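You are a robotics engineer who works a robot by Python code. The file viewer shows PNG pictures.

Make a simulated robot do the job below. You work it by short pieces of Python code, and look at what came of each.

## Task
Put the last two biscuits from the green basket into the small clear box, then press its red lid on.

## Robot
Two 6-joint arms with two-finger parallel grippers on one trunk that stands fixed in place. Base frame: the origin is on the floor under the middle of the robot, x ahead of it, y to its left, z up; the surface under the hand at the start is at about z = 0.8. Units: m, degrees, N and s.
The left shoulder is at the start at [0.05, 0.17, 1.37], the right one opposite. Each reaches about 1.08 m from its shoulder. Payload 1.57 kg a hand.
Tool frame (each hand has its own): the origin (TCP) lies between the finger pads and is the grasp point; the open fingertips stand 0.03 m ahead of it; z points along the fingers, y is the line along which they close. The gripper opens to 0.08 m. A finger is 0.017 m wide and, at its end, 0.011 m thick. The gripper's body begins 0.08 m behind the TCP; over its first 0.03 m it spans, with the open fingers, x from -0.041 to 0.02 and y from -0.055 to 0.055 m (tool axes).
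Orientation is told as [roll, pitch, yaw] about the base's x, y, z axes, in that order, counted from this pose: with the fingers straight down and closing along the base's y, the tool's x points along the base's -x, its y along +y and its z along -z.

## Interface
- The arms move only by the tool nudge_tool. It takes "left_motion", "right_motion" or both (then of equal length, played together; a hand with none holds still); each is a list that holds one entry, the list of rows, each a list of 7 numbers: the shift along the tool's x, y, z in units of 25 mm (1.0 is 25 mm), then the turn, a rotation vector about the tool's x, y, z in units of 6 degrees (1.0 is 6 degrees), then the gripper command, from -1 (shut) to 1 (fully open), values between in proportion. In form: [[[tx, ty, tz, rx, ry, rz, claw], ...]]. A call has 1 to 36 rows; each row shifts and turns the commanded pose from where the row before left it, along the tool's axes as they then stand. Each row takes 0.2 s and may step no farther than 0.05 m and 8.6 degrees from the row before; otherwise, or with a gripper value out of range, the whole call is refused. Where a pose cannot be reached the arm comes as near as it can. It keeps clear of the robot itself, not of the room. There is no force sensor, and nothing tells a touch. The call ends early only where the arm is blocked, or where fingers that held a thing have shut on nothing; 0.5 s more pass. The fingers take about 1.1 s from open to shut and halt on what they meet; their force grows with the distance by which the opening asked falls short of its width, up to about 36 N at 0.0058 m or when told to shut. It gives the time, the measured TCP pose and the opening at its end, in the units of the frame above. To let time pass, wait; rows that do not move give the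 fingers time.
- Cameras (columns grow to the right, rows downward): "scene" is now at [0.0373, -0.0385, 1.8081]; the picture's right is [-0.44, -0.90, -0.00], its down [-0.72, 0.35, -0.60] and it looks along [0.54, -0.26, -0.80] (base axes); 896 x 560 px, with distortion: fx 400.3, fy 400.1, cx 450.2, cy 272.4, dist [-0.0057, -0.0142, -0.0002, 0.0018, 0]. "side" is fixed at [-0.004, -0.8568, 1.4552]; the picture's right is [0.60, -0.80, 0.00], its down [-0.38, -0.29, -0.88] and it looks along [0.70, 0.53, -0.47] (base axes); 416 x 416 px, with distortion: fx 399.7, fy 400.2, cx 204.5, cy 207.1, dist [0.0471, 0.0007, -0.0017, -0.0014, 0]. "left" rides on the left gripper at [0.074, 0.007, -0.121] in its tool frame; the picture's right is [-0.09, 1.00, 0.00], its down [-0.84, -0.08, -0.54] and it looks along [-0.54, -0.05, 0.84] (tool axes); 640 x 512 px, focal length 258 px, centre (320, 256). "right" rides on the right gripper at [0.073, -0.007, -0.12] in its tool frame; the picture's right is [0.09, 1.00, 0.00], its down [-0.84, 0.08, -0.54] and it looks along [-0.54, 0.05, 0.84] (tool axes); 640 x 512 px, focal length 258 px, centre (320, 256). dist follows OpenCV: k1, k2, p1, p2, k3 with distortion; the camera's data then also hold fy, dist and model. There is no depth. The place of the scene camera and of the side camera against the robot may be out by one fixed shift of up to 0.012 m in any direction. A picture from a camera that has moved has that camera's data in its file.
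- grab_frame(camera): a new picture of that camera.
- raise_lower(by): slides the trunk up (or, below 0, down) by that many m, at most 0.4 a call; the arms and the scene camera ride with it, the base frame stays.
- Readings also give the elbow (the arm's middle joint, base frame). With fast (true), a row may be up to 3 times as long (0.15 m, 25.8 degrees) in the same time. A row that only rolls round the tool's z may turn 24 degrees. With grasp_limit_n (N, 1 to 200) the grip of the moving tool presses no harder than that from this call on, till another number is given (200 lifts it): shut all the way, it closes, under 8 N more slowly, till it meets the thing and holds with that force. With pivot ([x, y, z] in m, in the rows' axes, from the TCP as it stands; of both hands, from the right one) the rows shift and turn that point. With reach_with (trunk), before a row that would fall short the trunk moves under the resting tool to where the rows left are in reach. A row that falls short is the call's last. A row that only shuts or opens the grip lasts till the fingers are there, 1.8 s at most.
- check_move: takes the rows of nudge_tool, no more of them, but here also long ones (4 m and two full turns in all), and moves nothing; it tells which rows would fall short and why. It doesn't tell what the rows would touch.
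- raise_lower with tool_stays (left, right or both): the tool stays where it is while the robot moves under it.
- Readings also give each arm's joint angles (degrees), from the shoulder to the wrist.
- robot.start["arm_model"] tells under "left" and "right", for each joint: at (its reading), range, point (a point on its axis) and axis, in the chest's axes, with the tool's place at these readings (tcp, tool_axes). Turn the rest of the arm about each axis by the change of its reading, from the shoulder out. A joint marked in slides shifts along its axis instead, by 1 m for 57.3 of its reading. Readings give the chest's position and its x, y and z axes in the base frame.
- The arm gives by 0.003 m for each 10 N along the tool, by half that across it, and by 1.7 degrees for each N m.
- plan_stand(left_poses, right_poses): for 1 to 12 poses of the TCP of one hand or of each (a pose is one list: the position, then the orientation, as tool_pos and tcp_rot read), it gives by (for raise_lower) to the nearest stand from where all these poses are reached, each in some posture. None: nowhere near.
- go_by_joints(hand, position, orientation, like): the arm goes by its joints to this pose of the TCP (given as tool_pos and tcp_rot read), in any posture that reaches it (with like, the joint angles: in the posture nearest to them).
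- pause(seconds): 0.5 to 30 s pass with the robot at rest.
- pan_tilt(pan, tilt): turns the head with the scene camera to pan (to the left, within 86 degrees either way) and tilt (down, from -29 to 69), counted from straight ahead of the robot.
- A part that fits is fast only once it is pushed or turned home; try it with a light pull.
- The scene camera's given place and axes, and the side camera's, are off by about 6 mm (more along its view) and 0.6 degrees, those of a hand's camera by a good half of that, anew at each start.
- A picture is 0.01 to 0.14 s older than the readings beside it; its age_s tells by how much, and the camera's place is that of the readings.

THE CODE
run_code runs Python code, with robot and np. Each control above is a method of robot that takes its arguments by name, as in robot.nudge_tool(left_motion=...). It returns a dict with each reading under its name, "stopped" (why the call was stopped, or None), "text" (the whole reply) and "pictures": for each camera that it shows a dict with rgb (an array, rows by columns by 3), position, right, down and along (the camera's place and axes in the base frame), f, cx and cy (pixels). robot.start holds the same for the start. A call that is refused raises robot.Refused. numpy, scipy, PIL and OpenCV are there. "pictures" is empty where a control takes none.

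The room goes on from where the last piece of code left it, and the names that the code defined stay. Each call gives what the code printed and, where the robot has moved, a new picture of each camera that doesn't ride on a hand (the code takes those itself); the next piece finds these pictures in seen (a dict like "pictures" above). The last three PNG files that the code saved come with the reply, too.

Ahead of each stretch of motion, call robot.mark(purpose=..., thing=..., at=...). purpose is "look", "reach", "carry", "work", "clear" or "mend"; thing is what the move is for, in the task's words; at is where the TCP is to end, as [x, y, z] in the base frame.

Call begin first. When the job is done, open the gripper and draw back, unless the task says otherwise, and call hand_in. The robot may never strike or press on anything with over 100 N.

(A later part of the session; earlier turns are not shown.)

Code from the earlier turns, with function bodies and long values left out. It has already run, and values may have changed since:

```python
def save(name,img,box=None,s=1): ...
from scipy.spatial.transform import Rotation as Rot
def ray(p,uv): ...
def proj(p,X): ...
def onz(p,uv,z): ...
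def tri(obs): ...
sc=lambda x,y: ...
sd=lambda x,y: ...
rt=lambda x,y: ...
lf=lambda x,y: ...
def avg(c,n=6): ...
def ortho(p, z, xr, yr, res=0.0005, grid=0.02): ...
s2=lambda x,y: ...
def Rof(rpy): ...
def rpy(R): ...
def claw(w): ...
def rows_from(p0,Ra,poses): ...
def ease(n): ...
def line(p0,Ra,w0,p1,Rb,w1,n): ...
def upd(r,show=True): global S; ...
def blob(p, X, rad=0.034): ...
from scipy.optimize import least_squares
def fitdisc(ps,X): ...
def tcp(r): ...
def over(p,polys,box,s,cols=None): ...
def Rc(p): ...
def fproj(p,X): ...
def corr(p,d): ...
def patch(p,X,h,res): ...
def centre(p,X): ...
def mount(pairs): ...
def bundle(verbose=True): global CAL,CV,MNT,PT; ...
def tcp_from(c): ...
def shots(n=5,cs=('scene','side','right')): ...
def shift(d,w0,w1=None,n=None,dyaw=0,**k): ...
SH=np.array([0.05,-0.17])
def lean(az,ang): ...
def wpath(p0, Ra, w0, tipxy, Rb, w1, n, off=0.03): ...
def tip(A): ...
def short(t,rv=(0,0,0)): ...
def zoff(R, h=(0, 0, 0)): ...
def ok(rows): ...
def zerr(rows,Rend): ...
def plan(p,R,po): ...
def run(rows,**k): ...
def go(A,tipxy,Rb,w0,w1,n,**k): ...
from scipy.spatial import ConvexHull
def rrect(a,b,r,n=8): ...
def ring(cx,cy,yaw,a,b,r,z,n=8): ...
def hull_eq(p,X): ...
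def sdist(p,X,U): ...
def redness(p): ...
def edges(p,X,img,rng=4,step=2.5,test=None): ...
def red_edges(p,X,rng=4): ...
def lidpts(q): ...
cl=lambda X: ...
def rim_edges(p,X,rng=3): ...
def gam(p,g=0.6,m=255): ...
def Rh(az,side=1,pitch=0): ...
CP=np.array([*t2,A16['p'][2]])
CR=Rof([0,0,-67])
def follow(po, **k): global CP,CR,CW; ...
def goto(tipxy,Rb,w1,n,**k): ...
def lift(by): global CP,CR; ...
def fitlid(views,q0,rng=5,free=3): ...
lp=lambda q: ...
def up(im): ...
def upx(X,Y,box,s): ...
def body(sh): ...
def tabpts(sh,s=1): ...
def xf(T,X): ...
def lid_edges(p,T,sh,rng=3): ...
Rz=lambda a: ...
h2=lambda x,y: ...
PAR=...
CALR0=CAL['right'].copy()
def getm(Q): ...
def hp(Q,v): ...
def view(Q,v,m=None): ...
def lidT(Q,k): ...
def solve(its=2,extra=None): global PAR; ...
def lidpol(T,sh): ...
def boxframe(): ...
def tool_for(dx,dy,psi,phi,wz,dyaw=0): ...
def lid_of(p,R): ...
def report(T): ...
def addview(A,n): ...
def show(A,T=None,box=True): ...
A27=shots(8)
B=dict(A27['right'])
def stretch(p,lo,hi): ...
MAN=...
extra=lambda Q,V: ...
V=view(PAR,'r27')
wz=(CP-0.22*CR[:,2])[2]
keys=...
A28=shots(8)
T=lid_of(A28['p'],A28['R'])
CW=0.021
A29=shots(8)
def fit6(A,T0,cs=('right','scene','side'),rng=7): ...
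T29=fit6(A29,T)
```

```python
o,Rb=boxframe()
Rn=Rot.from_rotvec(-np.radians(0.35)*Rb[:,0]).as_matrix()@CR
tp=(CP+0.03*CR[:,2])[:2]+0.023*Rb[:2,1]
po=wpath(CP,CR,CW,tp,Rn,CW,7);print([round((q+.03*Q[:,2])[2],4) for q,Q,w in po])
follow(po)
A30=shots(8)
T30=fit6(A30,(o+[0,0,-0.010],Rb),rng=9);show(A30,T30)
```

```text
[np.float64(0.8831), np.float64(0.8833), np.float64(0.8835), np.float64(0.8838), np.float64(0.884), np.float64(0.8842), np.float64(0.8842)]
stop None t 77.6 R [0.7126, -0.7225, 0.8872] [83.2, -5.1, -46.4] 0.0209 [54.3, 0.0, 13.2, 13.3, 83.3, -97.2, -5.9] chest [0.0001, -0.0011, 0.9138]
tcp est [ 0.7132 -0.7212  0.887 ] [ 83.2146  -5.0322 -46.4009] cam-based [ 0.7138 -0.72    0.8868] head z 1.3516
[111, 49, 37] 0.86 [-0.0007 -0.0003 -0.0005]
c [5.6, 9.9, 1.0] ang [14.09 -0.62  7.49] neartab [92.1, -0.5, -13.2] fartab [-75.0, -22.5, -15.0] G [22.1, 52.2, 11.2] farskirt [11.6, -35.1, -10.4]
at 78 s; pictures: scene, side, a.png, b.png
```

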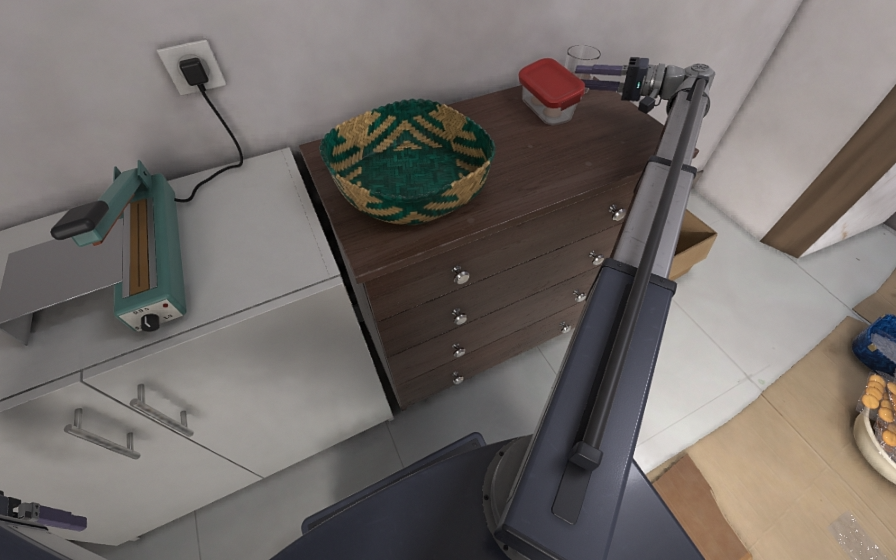

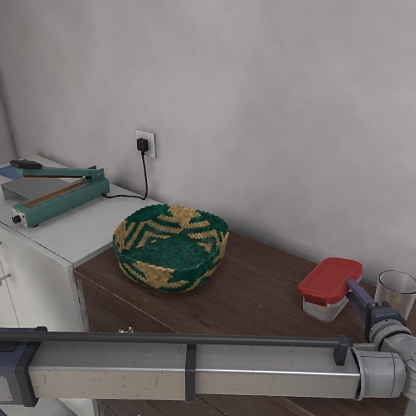

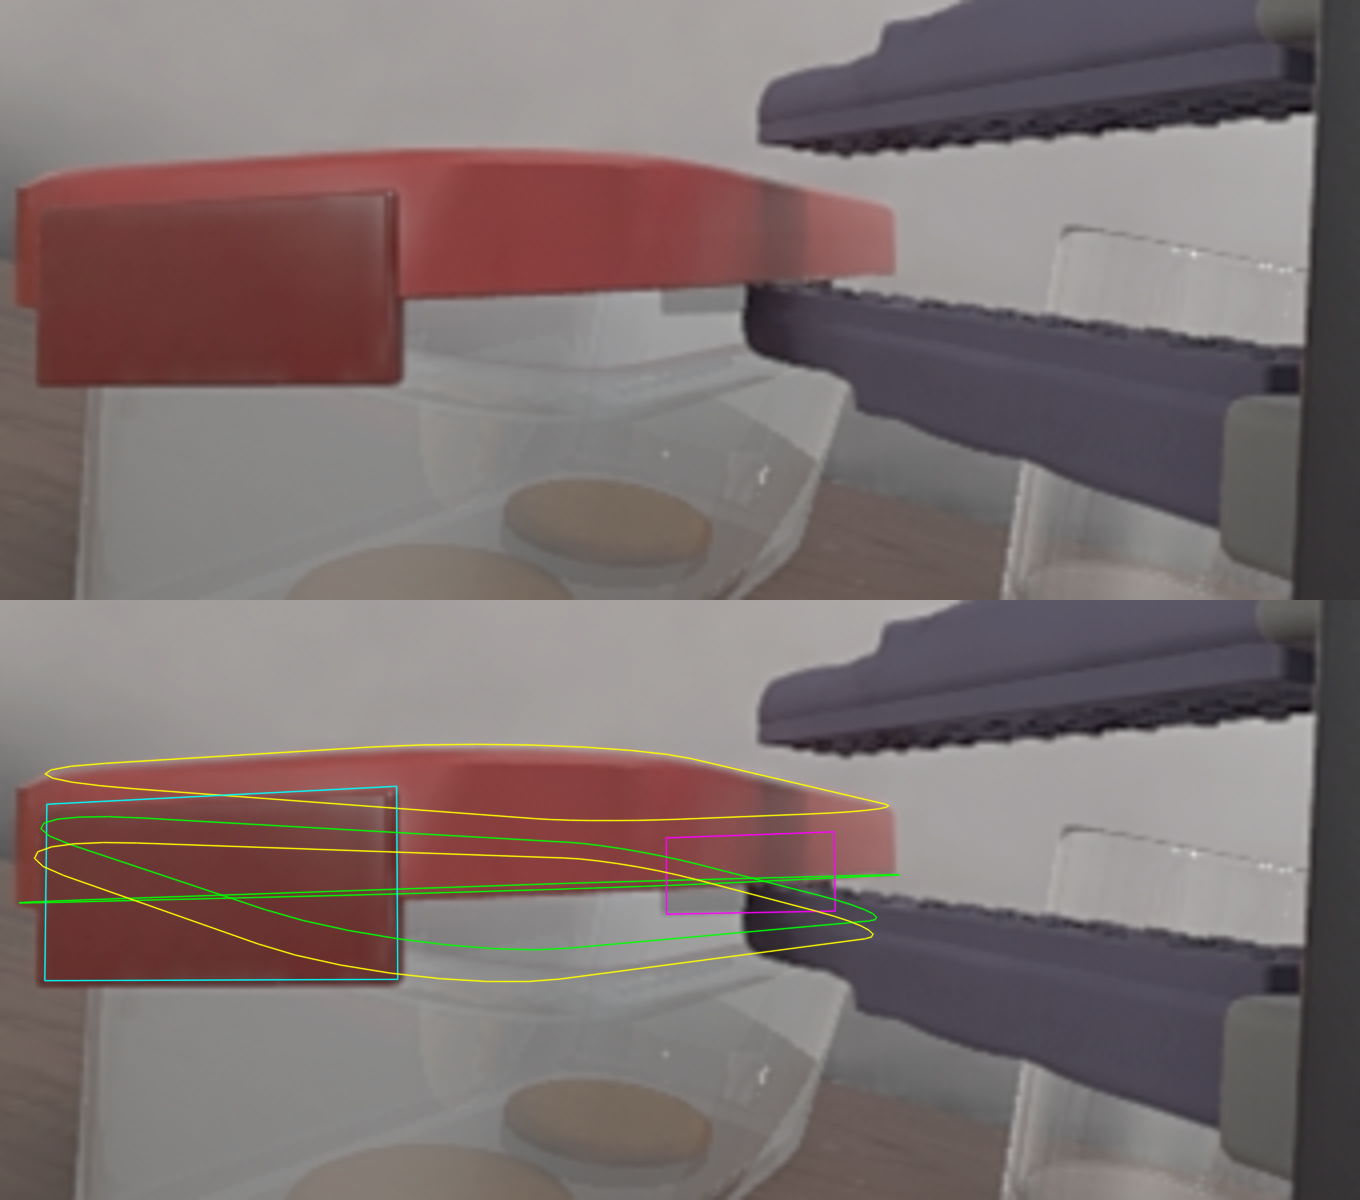

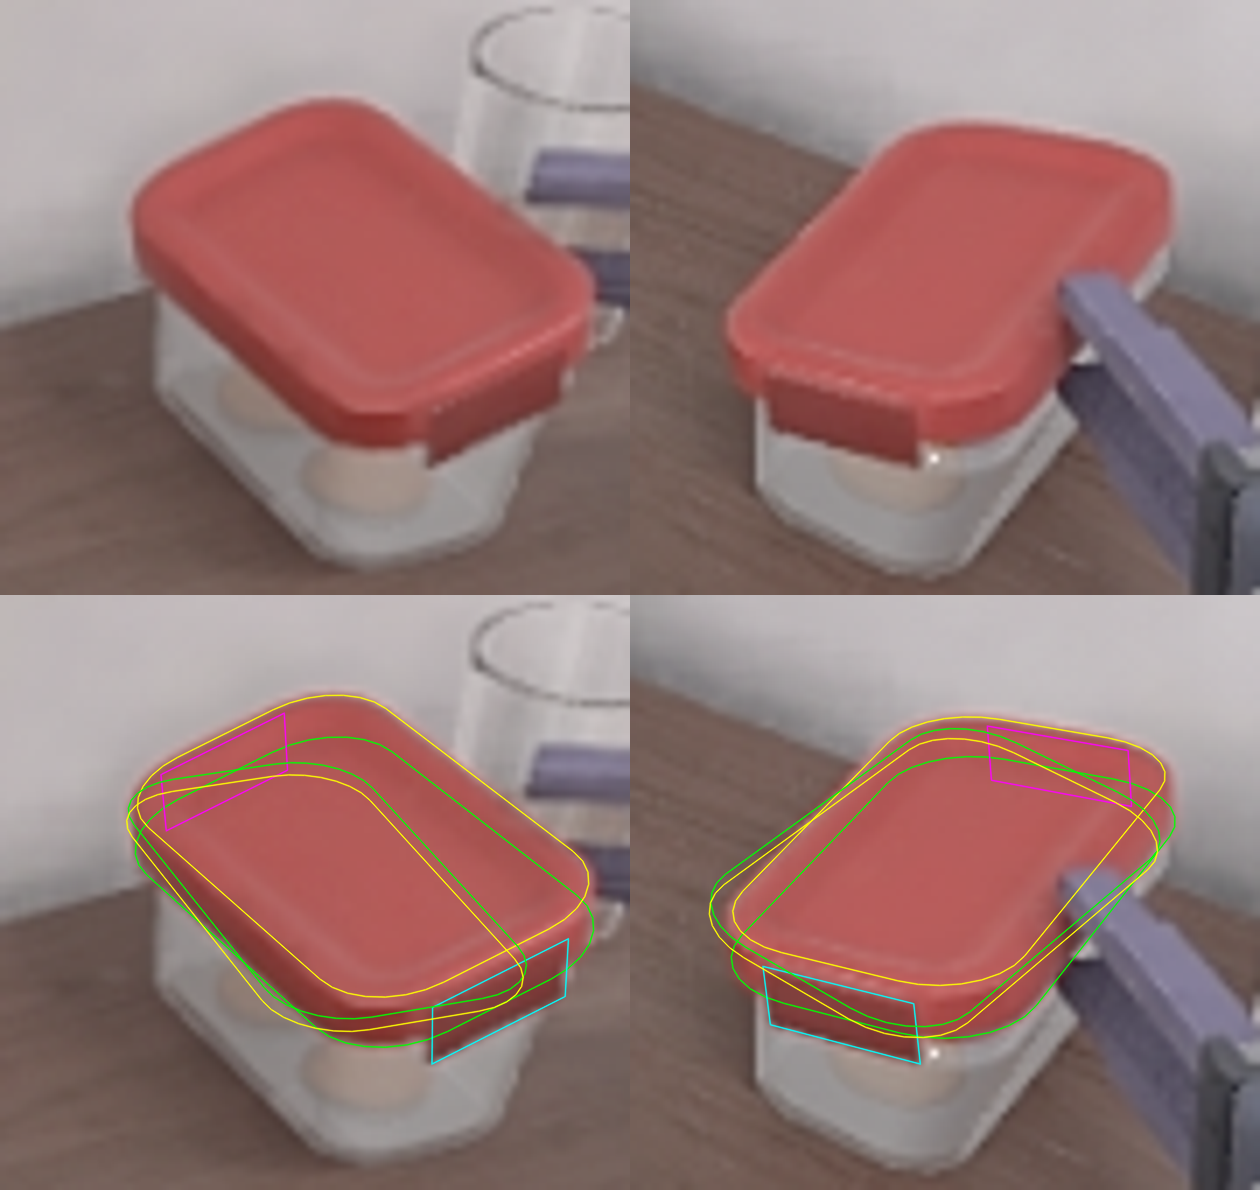

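```python
robot.mark(purpose='mend',thing='red lid',at=[0.699,-0.734,0.889])
D=np.array([.0085,-.0105,.03]);W0=CP-0.22*CR[:,2];zD=(CP+CR@D)[2]
hz=np.array([*CR[:2,2],0]);hz/=np.linalg.norm(hz);hx=np.cross([0,0,1],hz)
from scipy.optimize import brentq
po=[]
for dzc,back,roll in [(.0012,0,1),(.002,.001,4),(.0022,.005,9),(.002,.013,12),(.002,.019,12)]:
    W=W0-back*hz;Rf=lambda a:Rot.from_rotvec(-a*hx).as_matrix()@CR@Rot.from_euler('z',-roll,degrees=True).as_matrix()
    a=brentq(lambda a:(W+Rf(a)@(D+[0,0,.22]))[2]-zD-dzc,-.1,.1);po.append((W+.22*Rf(a)[:,2],Rf(a),CW))
    print((po[-1][0]+po[-1][1]@D-T30[0])@T30[1])
follow(po)
A31=shots(8)
yaw=np.arctan2(T30[1][1,0],T30[1][0,0])
show(A31,None,False)
T31=fit6(A31,(T30[0]+[0,0,-0.011],Rz(yaw)),rng=9);show(A31,T31,False)
```

```text
[0.0282 0.0457 0.0017]
[0.0284 0.0469 0.0023]
[0.0304 0.0503 0.0016]
[ 0.0356  0.0562 -0.0002]
[ 0.0399  0.0603 -0.0012]
stop None t 78.9 R [0.6998, -0.7347, 0.8897] [83.8, -16.8, -45.5] 0.0209 [55.6, 0.0, 13.2, 13.4, 84.0, -98.3, -17.8] chest [0.0, -0.0012, 0.9138]
tcp est [ 0.6996 -0.7343  0.8902] [ 83.8907 -16.8026 -45.5233] cam-based [ 0.6994 -0.7338  0.8906] head z 1.3516
[108, 49, 42] 0.88 [-0.0002  0.0003  0.0003]
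c [5.6, 6.9, -2.9] ang [9.17 0.14 6.56] neartab [91.9, -6.2, -16.3] fartab [-75.5, -25.4, -15.9] G [22.9, 49.6, 3.6] farskirt [10.9, -39.0, -10.3]
at 79 s; pictures: scene, side, a.png, b.png
```

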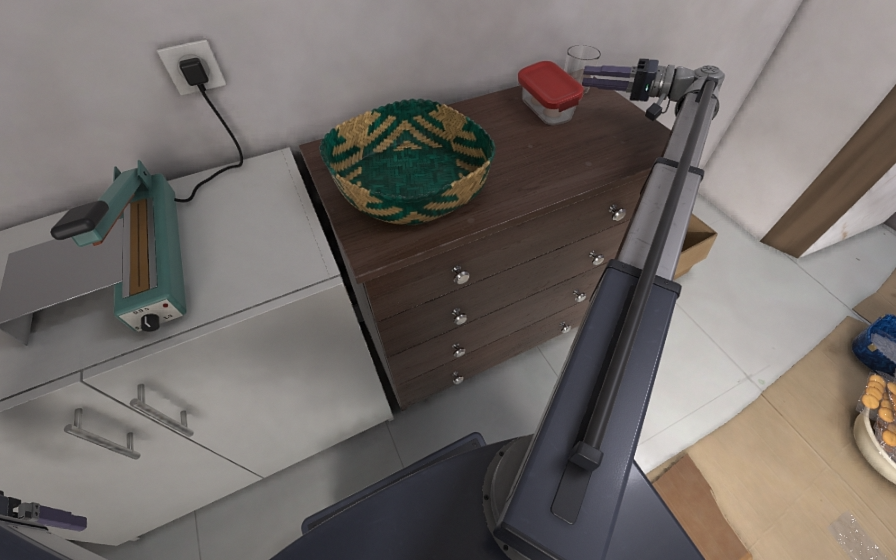

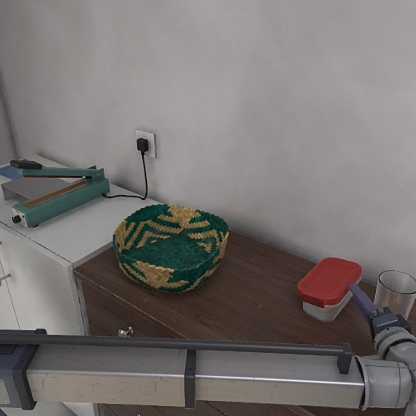

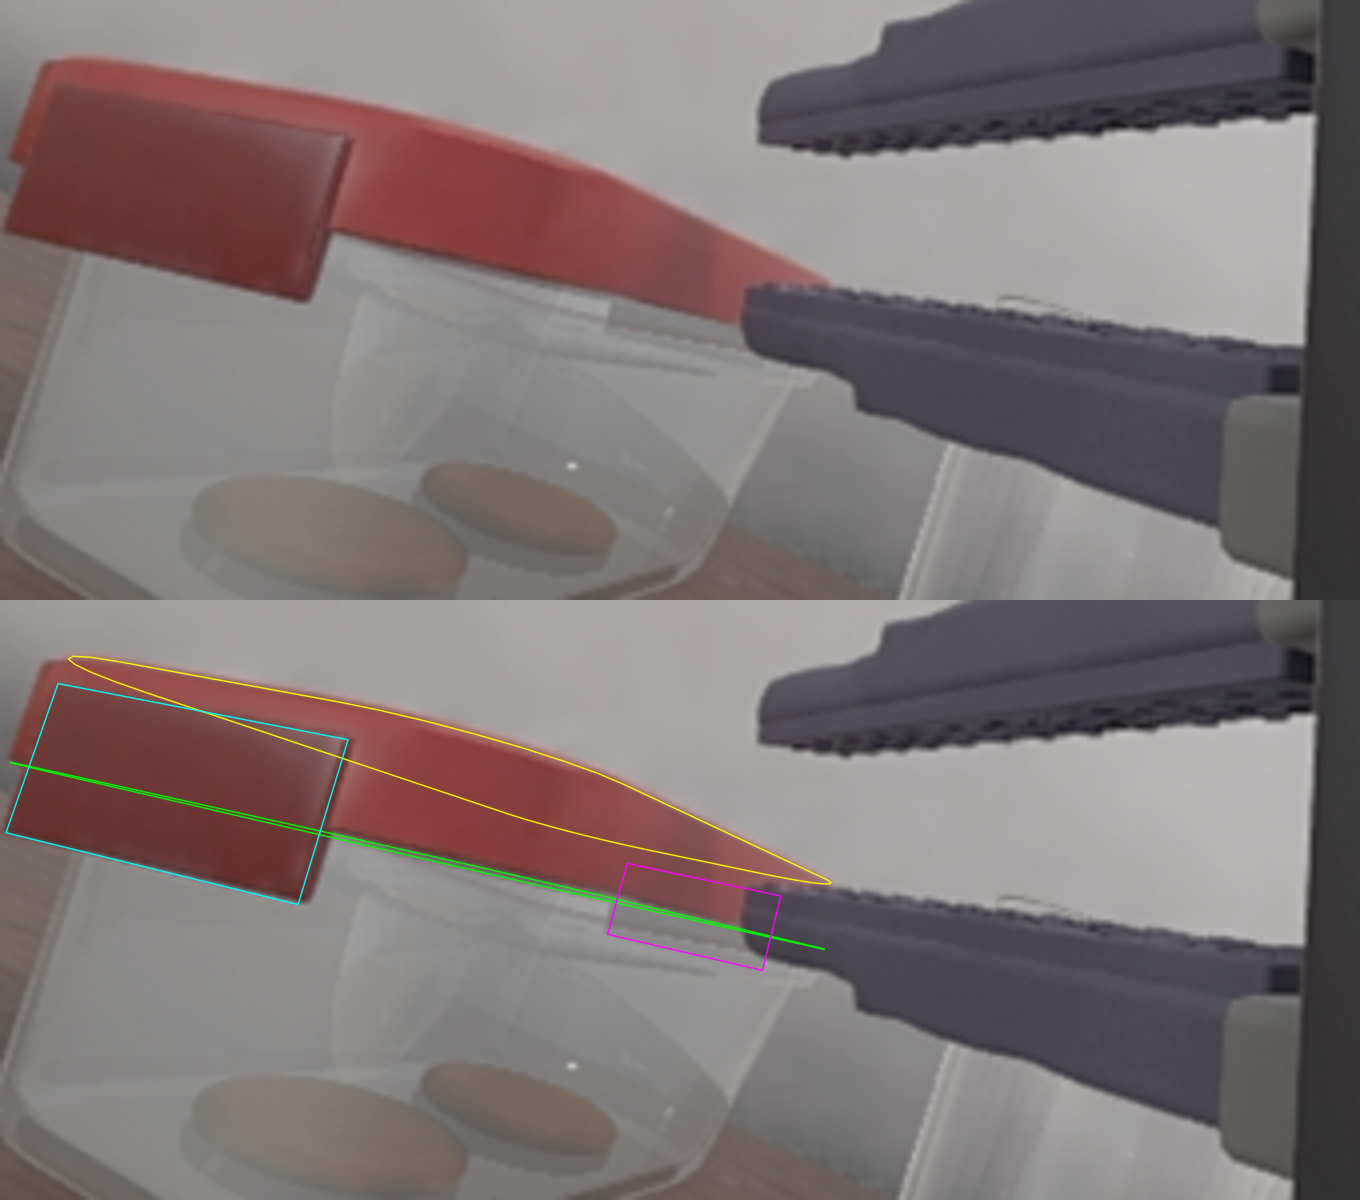

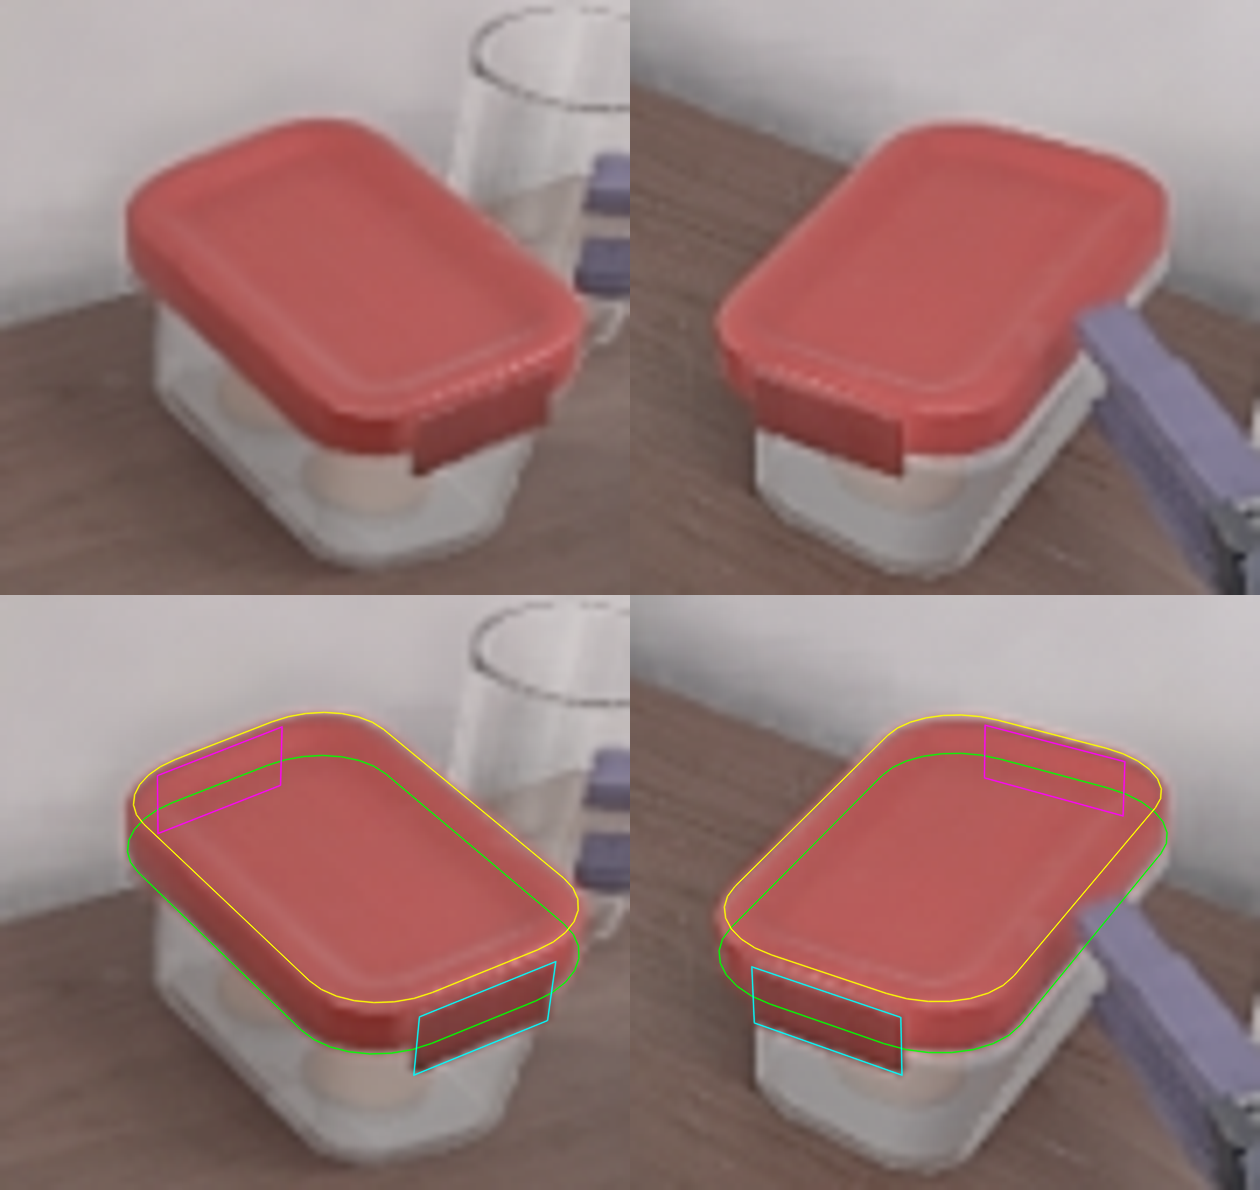

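```python
def boxbody(pose,bs):
    return np.vstack([ring(*pose,bs[0],bs[1],bs[2],0.8035),ring(*pose,bs[0]-.002,bs[1]-.002,bs[2]-.002,0.801),ring(*pose,bs[0]+bs[3],bs[1]+bs[3],bs[2]+bs[3],0.855)])
def body_edges(p,pose,bs,T=None,rng=4):
    im=p['rgb'].astype(np.float32);g=im.mean(2);ch=(im[...,0]-im[...,1])/(g+5)
    def test(v,uv):
        i,o=uv[0].round().astype(int),uv[-1].round().astype(int);co=im[o[1],o[0]]
        if not(0.07<ch[o[1],o[0]]<0.4) or ch[i[1],i[0]]>0.09 or co[2]>co[0]: return None
        gr=-np.gradient(v);k=np.argmax(gr)
        if k<2 or k>len(v)-3 or gr[k]<1: return None
        w=np.clip(gr[k-2:k+3],0,None);return float(w@np.arange(k-2,k+3)/w.sum())
    U=edges(p,boxbody(pose,bs),g,rng,step=1.5,test=test)
    if len(U): U=U[sdist(p,lidpts(np.r_[pose,PAR['box'][3:]]),U)>3]
    if T is not None and len(U): U=U[sdist(p,xf(T,np.vstack([body(PAR['sh']),tabpts(PAR['sh'],1),tabpts(PAR['sh'],-1)])),U)>2]
    return U
T27=lidT(PAR,'r27');vs=[(view(PAR,v),T27 if '27' in v else None) for v in('r27','s27','d27','d26','s26','s22','s23','r0','r1')]
bs=np.array([.071,.036,.018,.005])
for it in range(3):
    E=[body_edges(p,PAR['box'][:3],bs,T) for p,T in vs]
    s=least_squares(lambda x:np.concatenate([sdist(p,boxbody(PAR['box'][:3],x),U) for (p,T),U in zip(vs,E) if len(U)]),bs,loss='cauchy',f_scale=.4,x_scale=.001);bs=s.x
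print(bs,[len(U) for U in E],np.median(abs(s.fun)))
def fitbox(A,pose,T,cs=('right','scene','side')):
    pose=np.array(pose,float)
    for it in range(4):
        E=[body_edges(A[c],pose,bs,T,5 if it<2 else 3) for c in cs]
        s=least_squares(lambda x:np.concatenate([sdist(A[c],boxbody(x[:3],bs)+(x[3:] if c=='right' else 0),U)/.3/np.sqrt(max(len(U)/30,1)) for c,U in zip(cs,E) if len(U)]+[x[3:]/.0006]),np.r_[pose,0,0,0],loss='cauchy',x_scale=.001);pose=s.x[:3]
    o,Rb=boxframe();print('box',pose[:2],np.degrees(pose[2]),'rel',(pose[:2]-o[:2])@Rb[:2,:2]*1000,np.degrees(pose[2]-PAR['box'][2]),[len(U) for U in E],s.x[3:]);return pose
fitbox(A27,PAR['box'][:3],T27);fitbox(A29,PAR['box'][:3],T29)
p30=fitbox(A30,[*T30[0][:2],yaw-np.pi],T30);p31=fitbox(A31,p30,T31)
B=dict(A31['right']);B['rgb']=avg('right',24)['rgb']
bp=lp(np.r_[p31,PAR['box'][3:]])
save('a.png',up(over(stretch(B,50,170),[],(200,20,365,255),6)))
save('b.png',up(over(stretch(B,50,170),bp+[cl(ring(*p31,*bs[:3],0.8035))],(200,20,365,255),6)))
```

```text
[0.0729 0.0366 0.0231 0.0061] [108, 52, 37, 51, 52, 36, 56, 21, 49] 0.2667774509392018
box [ 0.7653 -0.6467] -9.89197226883335 rel [0.5694 0.0759] -0.151476873282329 [106, 55, 34] [ 0.0004  0.0006 -0.0007]
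box [ 0.7662 -0.647 ] -9.937963846220342 rel [-0.3934  0.2165] -0.1974684506693217 [87, 49, 28] [0.0003 0.0003 0.0003]
box [ 0.7597 -0.6563] -3.330772037359803 rel [ 4.4516 10.4902] 6.409723358191218 [96, 54, 39] [-0.0004  0.0002 -0.    ]
box [ 0.7598 -0.6563] -3.3117530787038105 rel [ 4.3738 10.4712] 6.4287423168472095 [49, 52, 40] [-0.0007 -0.0003  0.0007]
at 79 s; pictures: a.png, b.png
```

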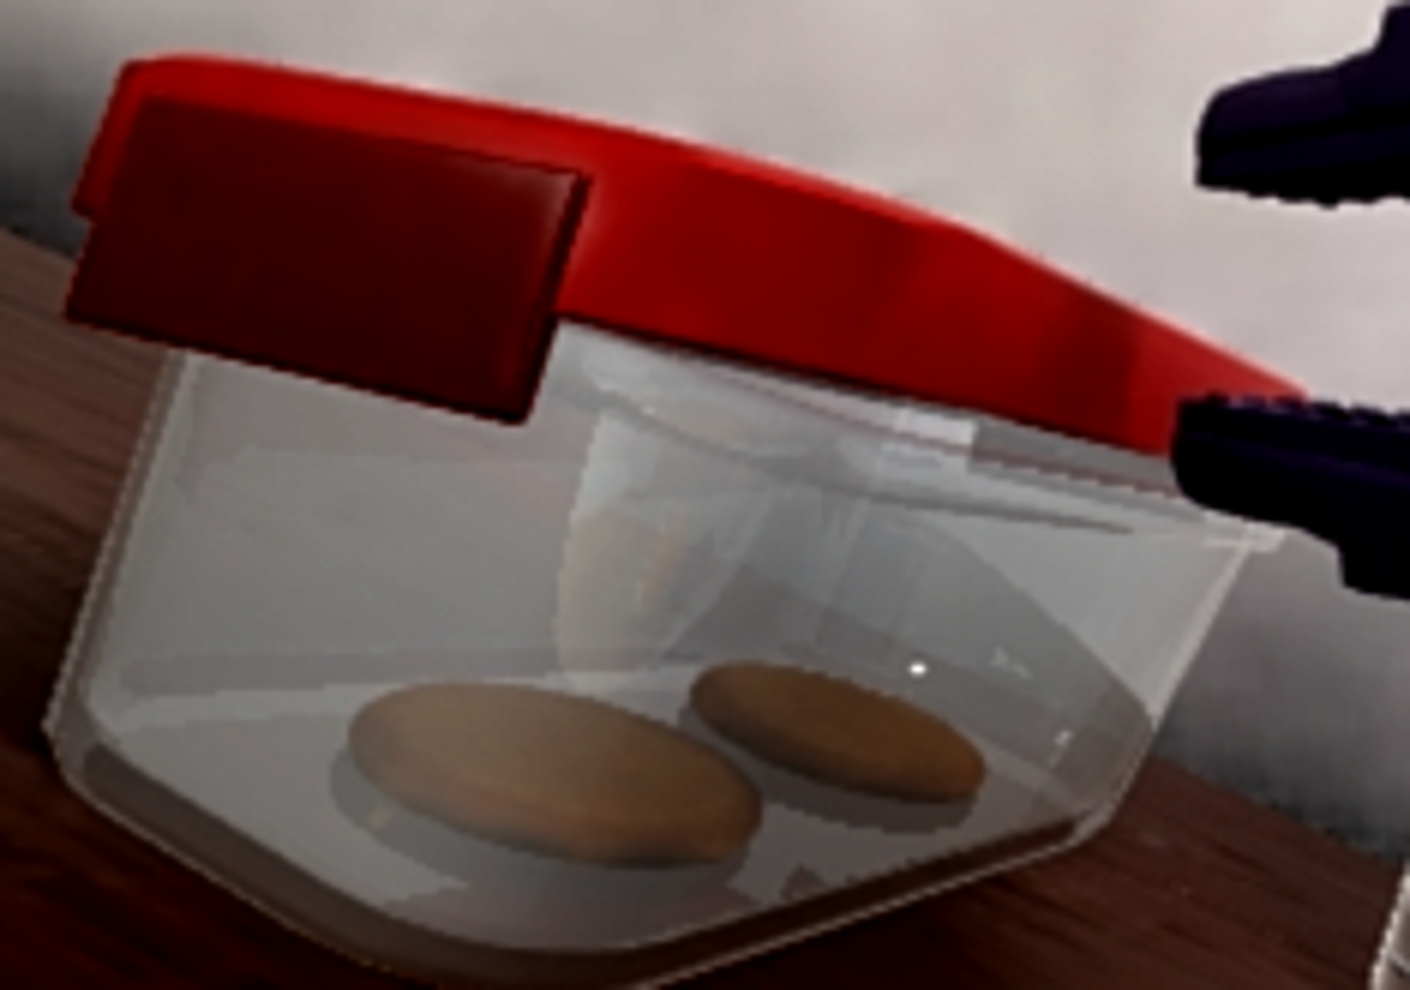

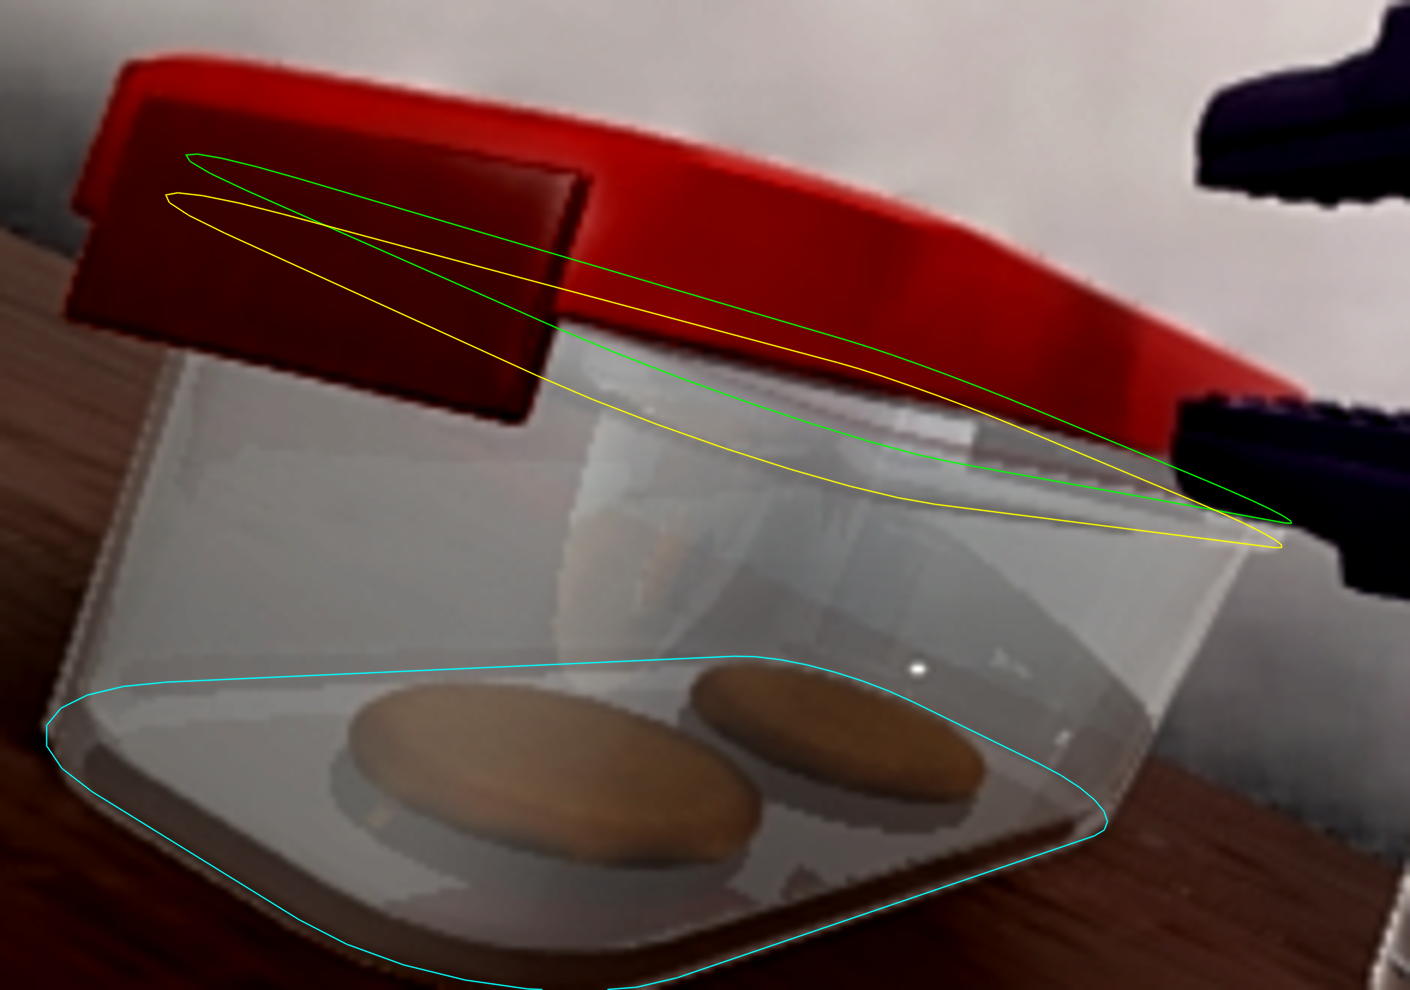

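```python
BOX0=PAR['box'].copy();PAR['box']=np.r_[p31,BOX0[3:]];o,Rb=boxframe();report(T31)
ybox=np.degrees(p31[2])-90
wz=(A31['p']-.22*A31['R'][:,2])[2];dz=0.856+0.25-wz;print(dz)
pre=(o+Rb@[0,-0.073,0])[:2]
po=wpath(CP+[0,0,dz],CR,CW,pre,Rof([0,0,ybox]),0.05,21)
for q,Q,w in po:
    F=np.array([q+Q@np.array([sx*.0085,sy*(w/2+.011),.03]) for sx in(1,-1) for sy in(1,-1)])
    Fb=(F-o)@Rb
    print('z',F[:,2].min().round(3),'xmax',F[:,0].max().round(3),'ybox max',Fb[:,1].max().round(3),'r',np.linalg.norm((q-.22*Q[:,2])[:2]-SH).round(3))
```

```text
c [0.9, -3.7, -2.9] ang [9.17 0.14 0.13] neartab [85.1, -26.3, -16.3] fartab [-83.4, -26.7, -15.9] G [22.8, 36.8, 3.6] farskirt [0.9, -49.9, -10.3]
0.1934217791395214
z 1.056 xmax 0.731 ybox max 0.072 r 0.865
z 1.051 xmax 0.736 ybox max 0.07 r 0.863
z 1.041 xmax 0.744 ybox max 0.066 r 0.86
z 1.029 xmax 0.754 ybox max 0.062 r 0.856
z 1.013 xmax 0.768 ybox max 0.057 r 0.851
z 0.995 xmax 0.783 ybox max 0.051 r 0.845
z 0.975 xmax 0.797 ybox max 0.045 r 0.84
z 0.954 xmax 0.81 ybox max 0.038 r 0.835
z 0.934 xmax 0.821 ybox max 0.031 r 0.83
z 0.914 xmax 0.828 ybox max 0.024 r 0.826
z 0.896 xmax 0.832 ybox max 0.016 r 0.823
z 0.882 xmax 0.833 ybox max 0.007 r 0.821
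z 0.87 xmax 0.832 ybox max -0.003 r 0.82
z 0.862 xmax 0.828 ybox max -0.013 r 0.819
z 0.857 xmax 0.823 ybox max -0.024 r 0.82
z 0.854 xmax 0.817 ybox max -0.035 r 0.821
z 0.854 xmax 0.811 ybox max -0.044 r 0.822
z 0.854 xmax 0.807 ybox max -0.053 r 0.823
z 0.855 xmax 0.803 ybox max -0.059 r 0.824
z 0.856 xmax 0.801 ybox max -0.063 r 0.825
z 0.856 xmax 0.8 ybox max -0.064 r 0.825
at 79 s; pictures: none, as the robot has not moved
```

```python
def swing(p0,Ra,w0,tipxy,Rb_,w1,n,lead=0.8):
    W0=p0-.22*Ra[:,2];t0=(p0+.03*Ra[:,2])[:2];rv=Rot.from_matrix(Rb_@Ra.T).as_rotvec();out=[]
    for i,s in enumerate(ease(n)):
        u=(1-np.cos(np.pi*min(1,(i+1)/n/lead)))/2;Q=Rot.from_rotvec(rv*s).as_matrix()@Ra
        W=np.array([*(t0+(np.array(tipxy)-t0)*u-.25*Q[:2,2]),W0[2]]);out.append((W+.22*Q[:,2],Q,w0+(w1-w0)*s))
    return out
po=swing(CP+[0,0,dz],CR,CW,pre,Rof([0,0,ybox]),0.05,20,0.62)
hl=ConvexHull(xf(T31,body(PAR['sh']))).equations;cs=[]
for q,Q,w in po:
    F=np.array([q+Q@np.array([sx*.0085,sy*(w/2+t),z]) for sx in(1,-1) for sy in(1,-1) for t in(0,.012) for z in np.linspace(-.06,.03,19)])
    c=(F@hl[:,:3].T+hl[:,3]).max(1).min();cs.append(c)
    print('z',F[:,2].min().round(3),'xmax',F[:,0].max().round(3),'clear',c.round(4),'r',np.linalg.norm((q-.22*Q[:,2])[:2]-SH).round(3))
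assert min(cs)>0.005
```

```text
z 1.055 xmax 0.73 clear 0.1681 r 0.863
z 1.049 xmax 0.731 clear 0.1631 r 0.855
z 1.039 xmax 0.733 clear 0.1547 r 0.843
z 1.025 xmax 0.738 clear 0.1431 r 0.828
z 1.008 xmax 0.744 clear 0.1287 r 0.81
z 0.988 xmax 0.752 clear 0.1119 r 0.791
z 0.967 xmax 0.76 clear 0.093 r 0.774
z 0.945 xmax 0.769 clear 0.0732 r 0.759
z 0.924 xmax 0.777 clear 0.0538 r 0.749
z 0.904 xmax 0.783 clear 0.0359 r 0.744
z 0.887 xmax 0.789 clear 0.0203 r 0.745
z 0.874 xmax 0.793 clear 0.0076 r 0.751
z 0.864 xmax 0.795 clear 0.0037 r 0.761
z 0.858 xmax 0.797 clear 0.0046 r 0.774
z 0.854 xmax 0.799 clear 0.0055 r 0.787
z 0.853 xmax 0.8 clear 0.0072 r 0.799
z 0.854 xmax 0.8 clear 0.0084 r 0.81
z 0.855 xmax 0.801 clear 0.0093 r 0.818
z 0.856 xmax 0.801 clear 0.0098 r 0.823
z 0.856 xmax 0.801 clear 0.0098 r 0.825
Traceback (most recent call last):
  File "code44", line 14, in <module>
    assert min(cs)>0.005
           ^^^^^^^^^^^^^
AssertionError
at 79 s; pictures: none, as the robot has not moved
```

```python
def mkpo(p0):
    po=swing(p0,CR,CW,pre,Rof([0,0,ybox]),0.05,20,0.66)
    return [(q-Rb[:,1]*0.022*np.sin(np.pi*((i+1)/20)**1.35)**2,Q,w) for i,(q,Q,w) in enumerate(po)]
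cs=[]
for q,Q,w in mkpo(CP+[0,0,dz]):
    F=np.array([q+Q@np.array([sx*.0085,sy*(w/2+t),z]) for sx in(1,-1) for sy in(1,-1) for t in(0,.012) for z in np.linspace(-.06,.03,19)])
    cs.append((F@hl[:,:3].T+hl[:,3]).max(1).min())
print(np.array(cs));assert min(cs)>0.009
robot.mark(purpose='mend',thing='red lid',at=[*map(float,(o+Rb@[0,-0.0575,0])[:2]),0.886])
lift(dz)
follow(mkpo(CP))
A32=shots(8);print((tip(A32)-o)@Rb)
T32=fit6(A32,T31,cs=('right','side'))
save('a.png',over(gam(A32['right'],.7),[],(120,120,520,380),3.3))
```

```text
[0.168  0.163  0.1546 0.143  0.1287 0.1121 0.0935 0.0742 0.0553 0.038
 0.0253 0.0234 0.0231 0.0222 0.0199 0.0177 0.0156 0.0129 0.0108 0.0098]
stop None t 81.6 R [0.6992, -0.7338, 1.0819] [83.8, -16.8, -45.3] 0.0209 [55.6, 0.0, 13.2, 13.3, 83.9, -98.3, -17.8] chest [-0.0003, 0.0002, 1.1071]
stop None t 85.9 R [0.7627, -0.5826, 0.8858] [-0.2, 0.0, -93.1] 0.0499 [30.0, 0.0, 12.1, 12.2, -0.1, -90.1, 63.1] chest [0.0, 0.0006, 1.1071]
tcp est [ 0.7635 -0.5821  0.8852] [ -0.165   -0.0071 -93.1324] cam-based [ 0.7643 -0.5816  0.8847] head z 1.5454
[ 0.0007 -0.0743 -0.005 ]
[66, 50] 1.04 [0.     0.0006 0.0008]
c [0.2, -3.8, -3.2] ang [ 9.45 -0.48  0.06] neartab [84.6, -26.5, -15.8] fartab [-83.9, -26.6, -17.2] G [22.1, 36.7, 3.7] farskirt [0.3, -50.0, -10.9]
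at 86 s; pictures: scene, side, a.png
```

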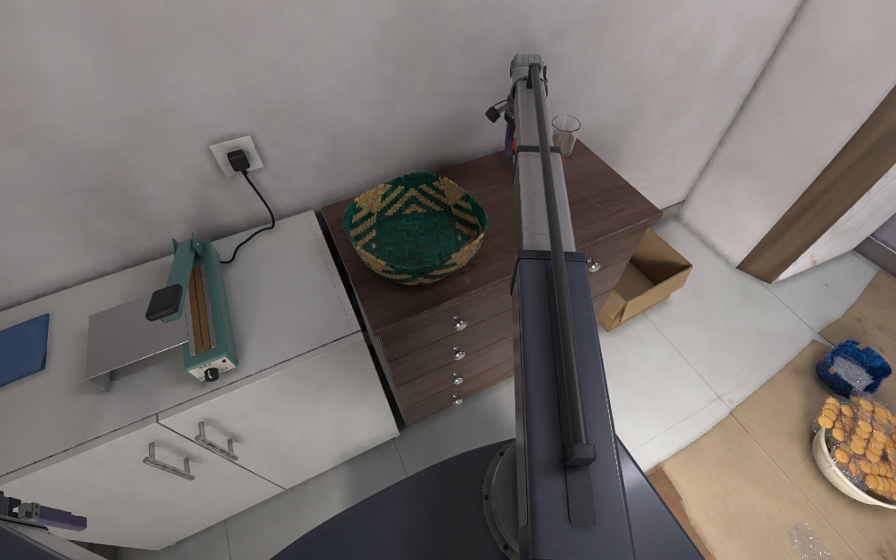

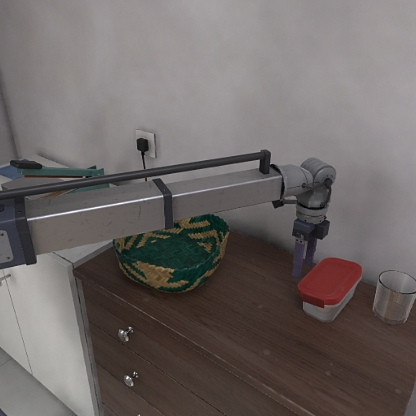

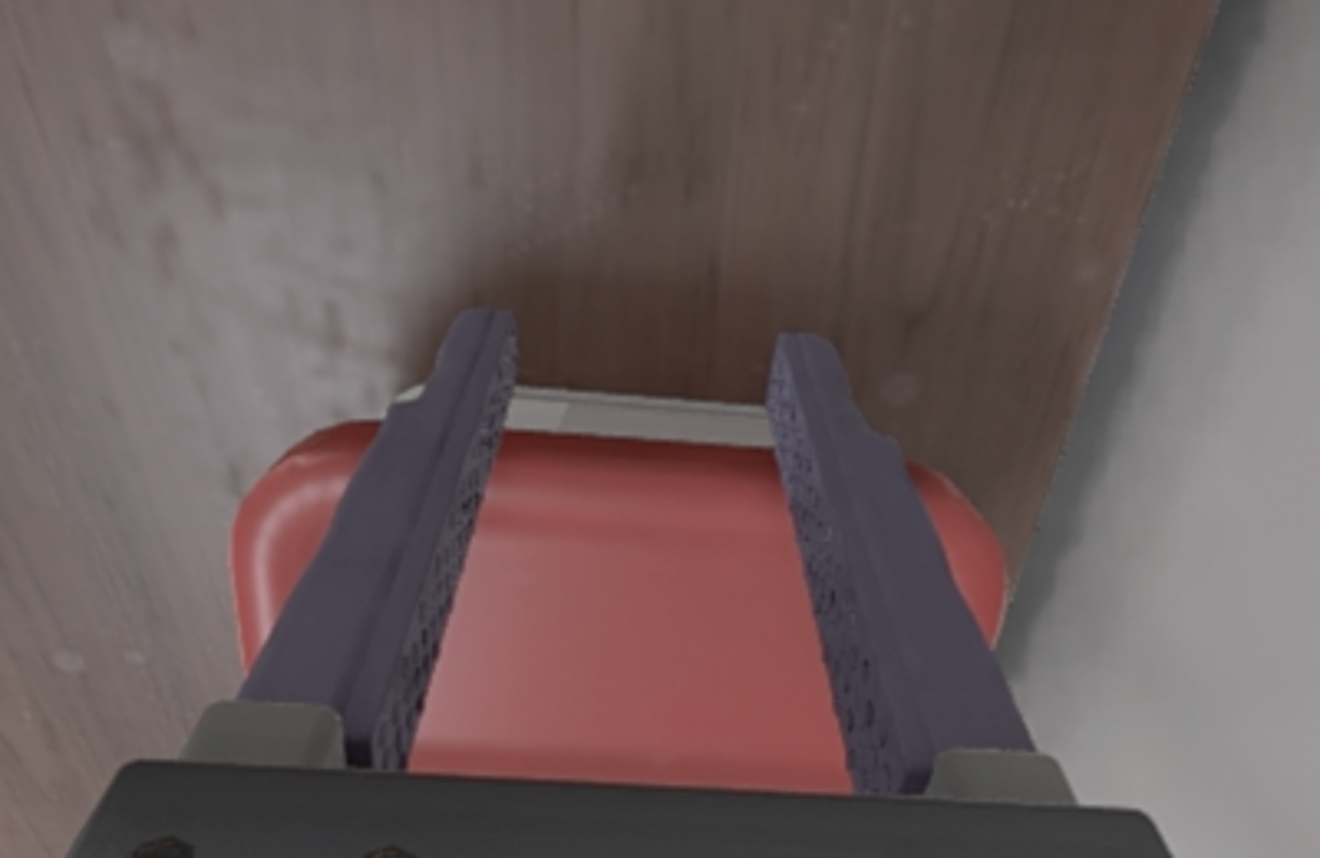

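```python
goto((o+Rb@[0,-0.0568,0])[:2],CR,CW,7)
A33=shots(8);print((tip(A33)-o)@Rb)
def sideview(As,pols=None):
    return np.hstack([over(gam(A['side'],.7,200),(pols[i] if pols else []),(285,245,375,330),7) for i,A in enumerate(As)])
Ta=fit6(A33,(T31[0]+0.004*Rb[:,1],T31[1]),cs=('right','side'))
Tb=fit6(A33,(o+[0,0,-0.009],Rb),cs=('right','side'))
p33=fitbox(A33,p31,Tb,cs=('right','side'))
save('a.png',over(gam(A33['right'],.7),[],(120,120,520,380),3.3));save('b.png',sideview([A32,A33]))
```

```text
stop None t 87.6 R [0.7615, -0.5973, 0.8863] [-0.1, 0.0, -93.1] 0.0499 [31.0, 0.0, 12.3, 12.4, -0.1, -90.1, 62.1] chest [-0.0001, 0.0006, 1.1071]
tcp est [ 0.7617 -0.5972  0.8859] [ -0.1643  -0.0194 -93.1223] cam-based [ 0.762  -0.5971  0.8855] head z 1.5454
[ 0.0016 -0.0591 -0.0043]
[92, 39] 1.68 [0.0001 0.0011 0.0009]
c [0.8, 0.5, -4.7] ang [2.69 3.02 0.34] neartab [84.5, -23.1, -19.7] fartab [-83.8, -24.1, -10.8] G [22.6, 41.6, -4.0] farskirt [0.9, -46.2, -6.9]
[91, 39] 1.69 [0.0001 0.0011 0.0009]
c [0.8, 0.6, -4.7] ang [2.68 3.02 0.34] neartab [84.5, -23.1, -19.7] fartab [-83.8, -24.1, -10.8] G [22.6, 41.6, -4.0] farskirt [0.9, -46.2, -6.9]
box [ 0.7599 -0.6564] -3.4934267869666806 rel [-0.1444  0.1639] -0.18167370826286985 [33, 28] [-0.0006  0.0008  0.0012]
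at 88 s; pictures: scene, side, a.png, b.png
```

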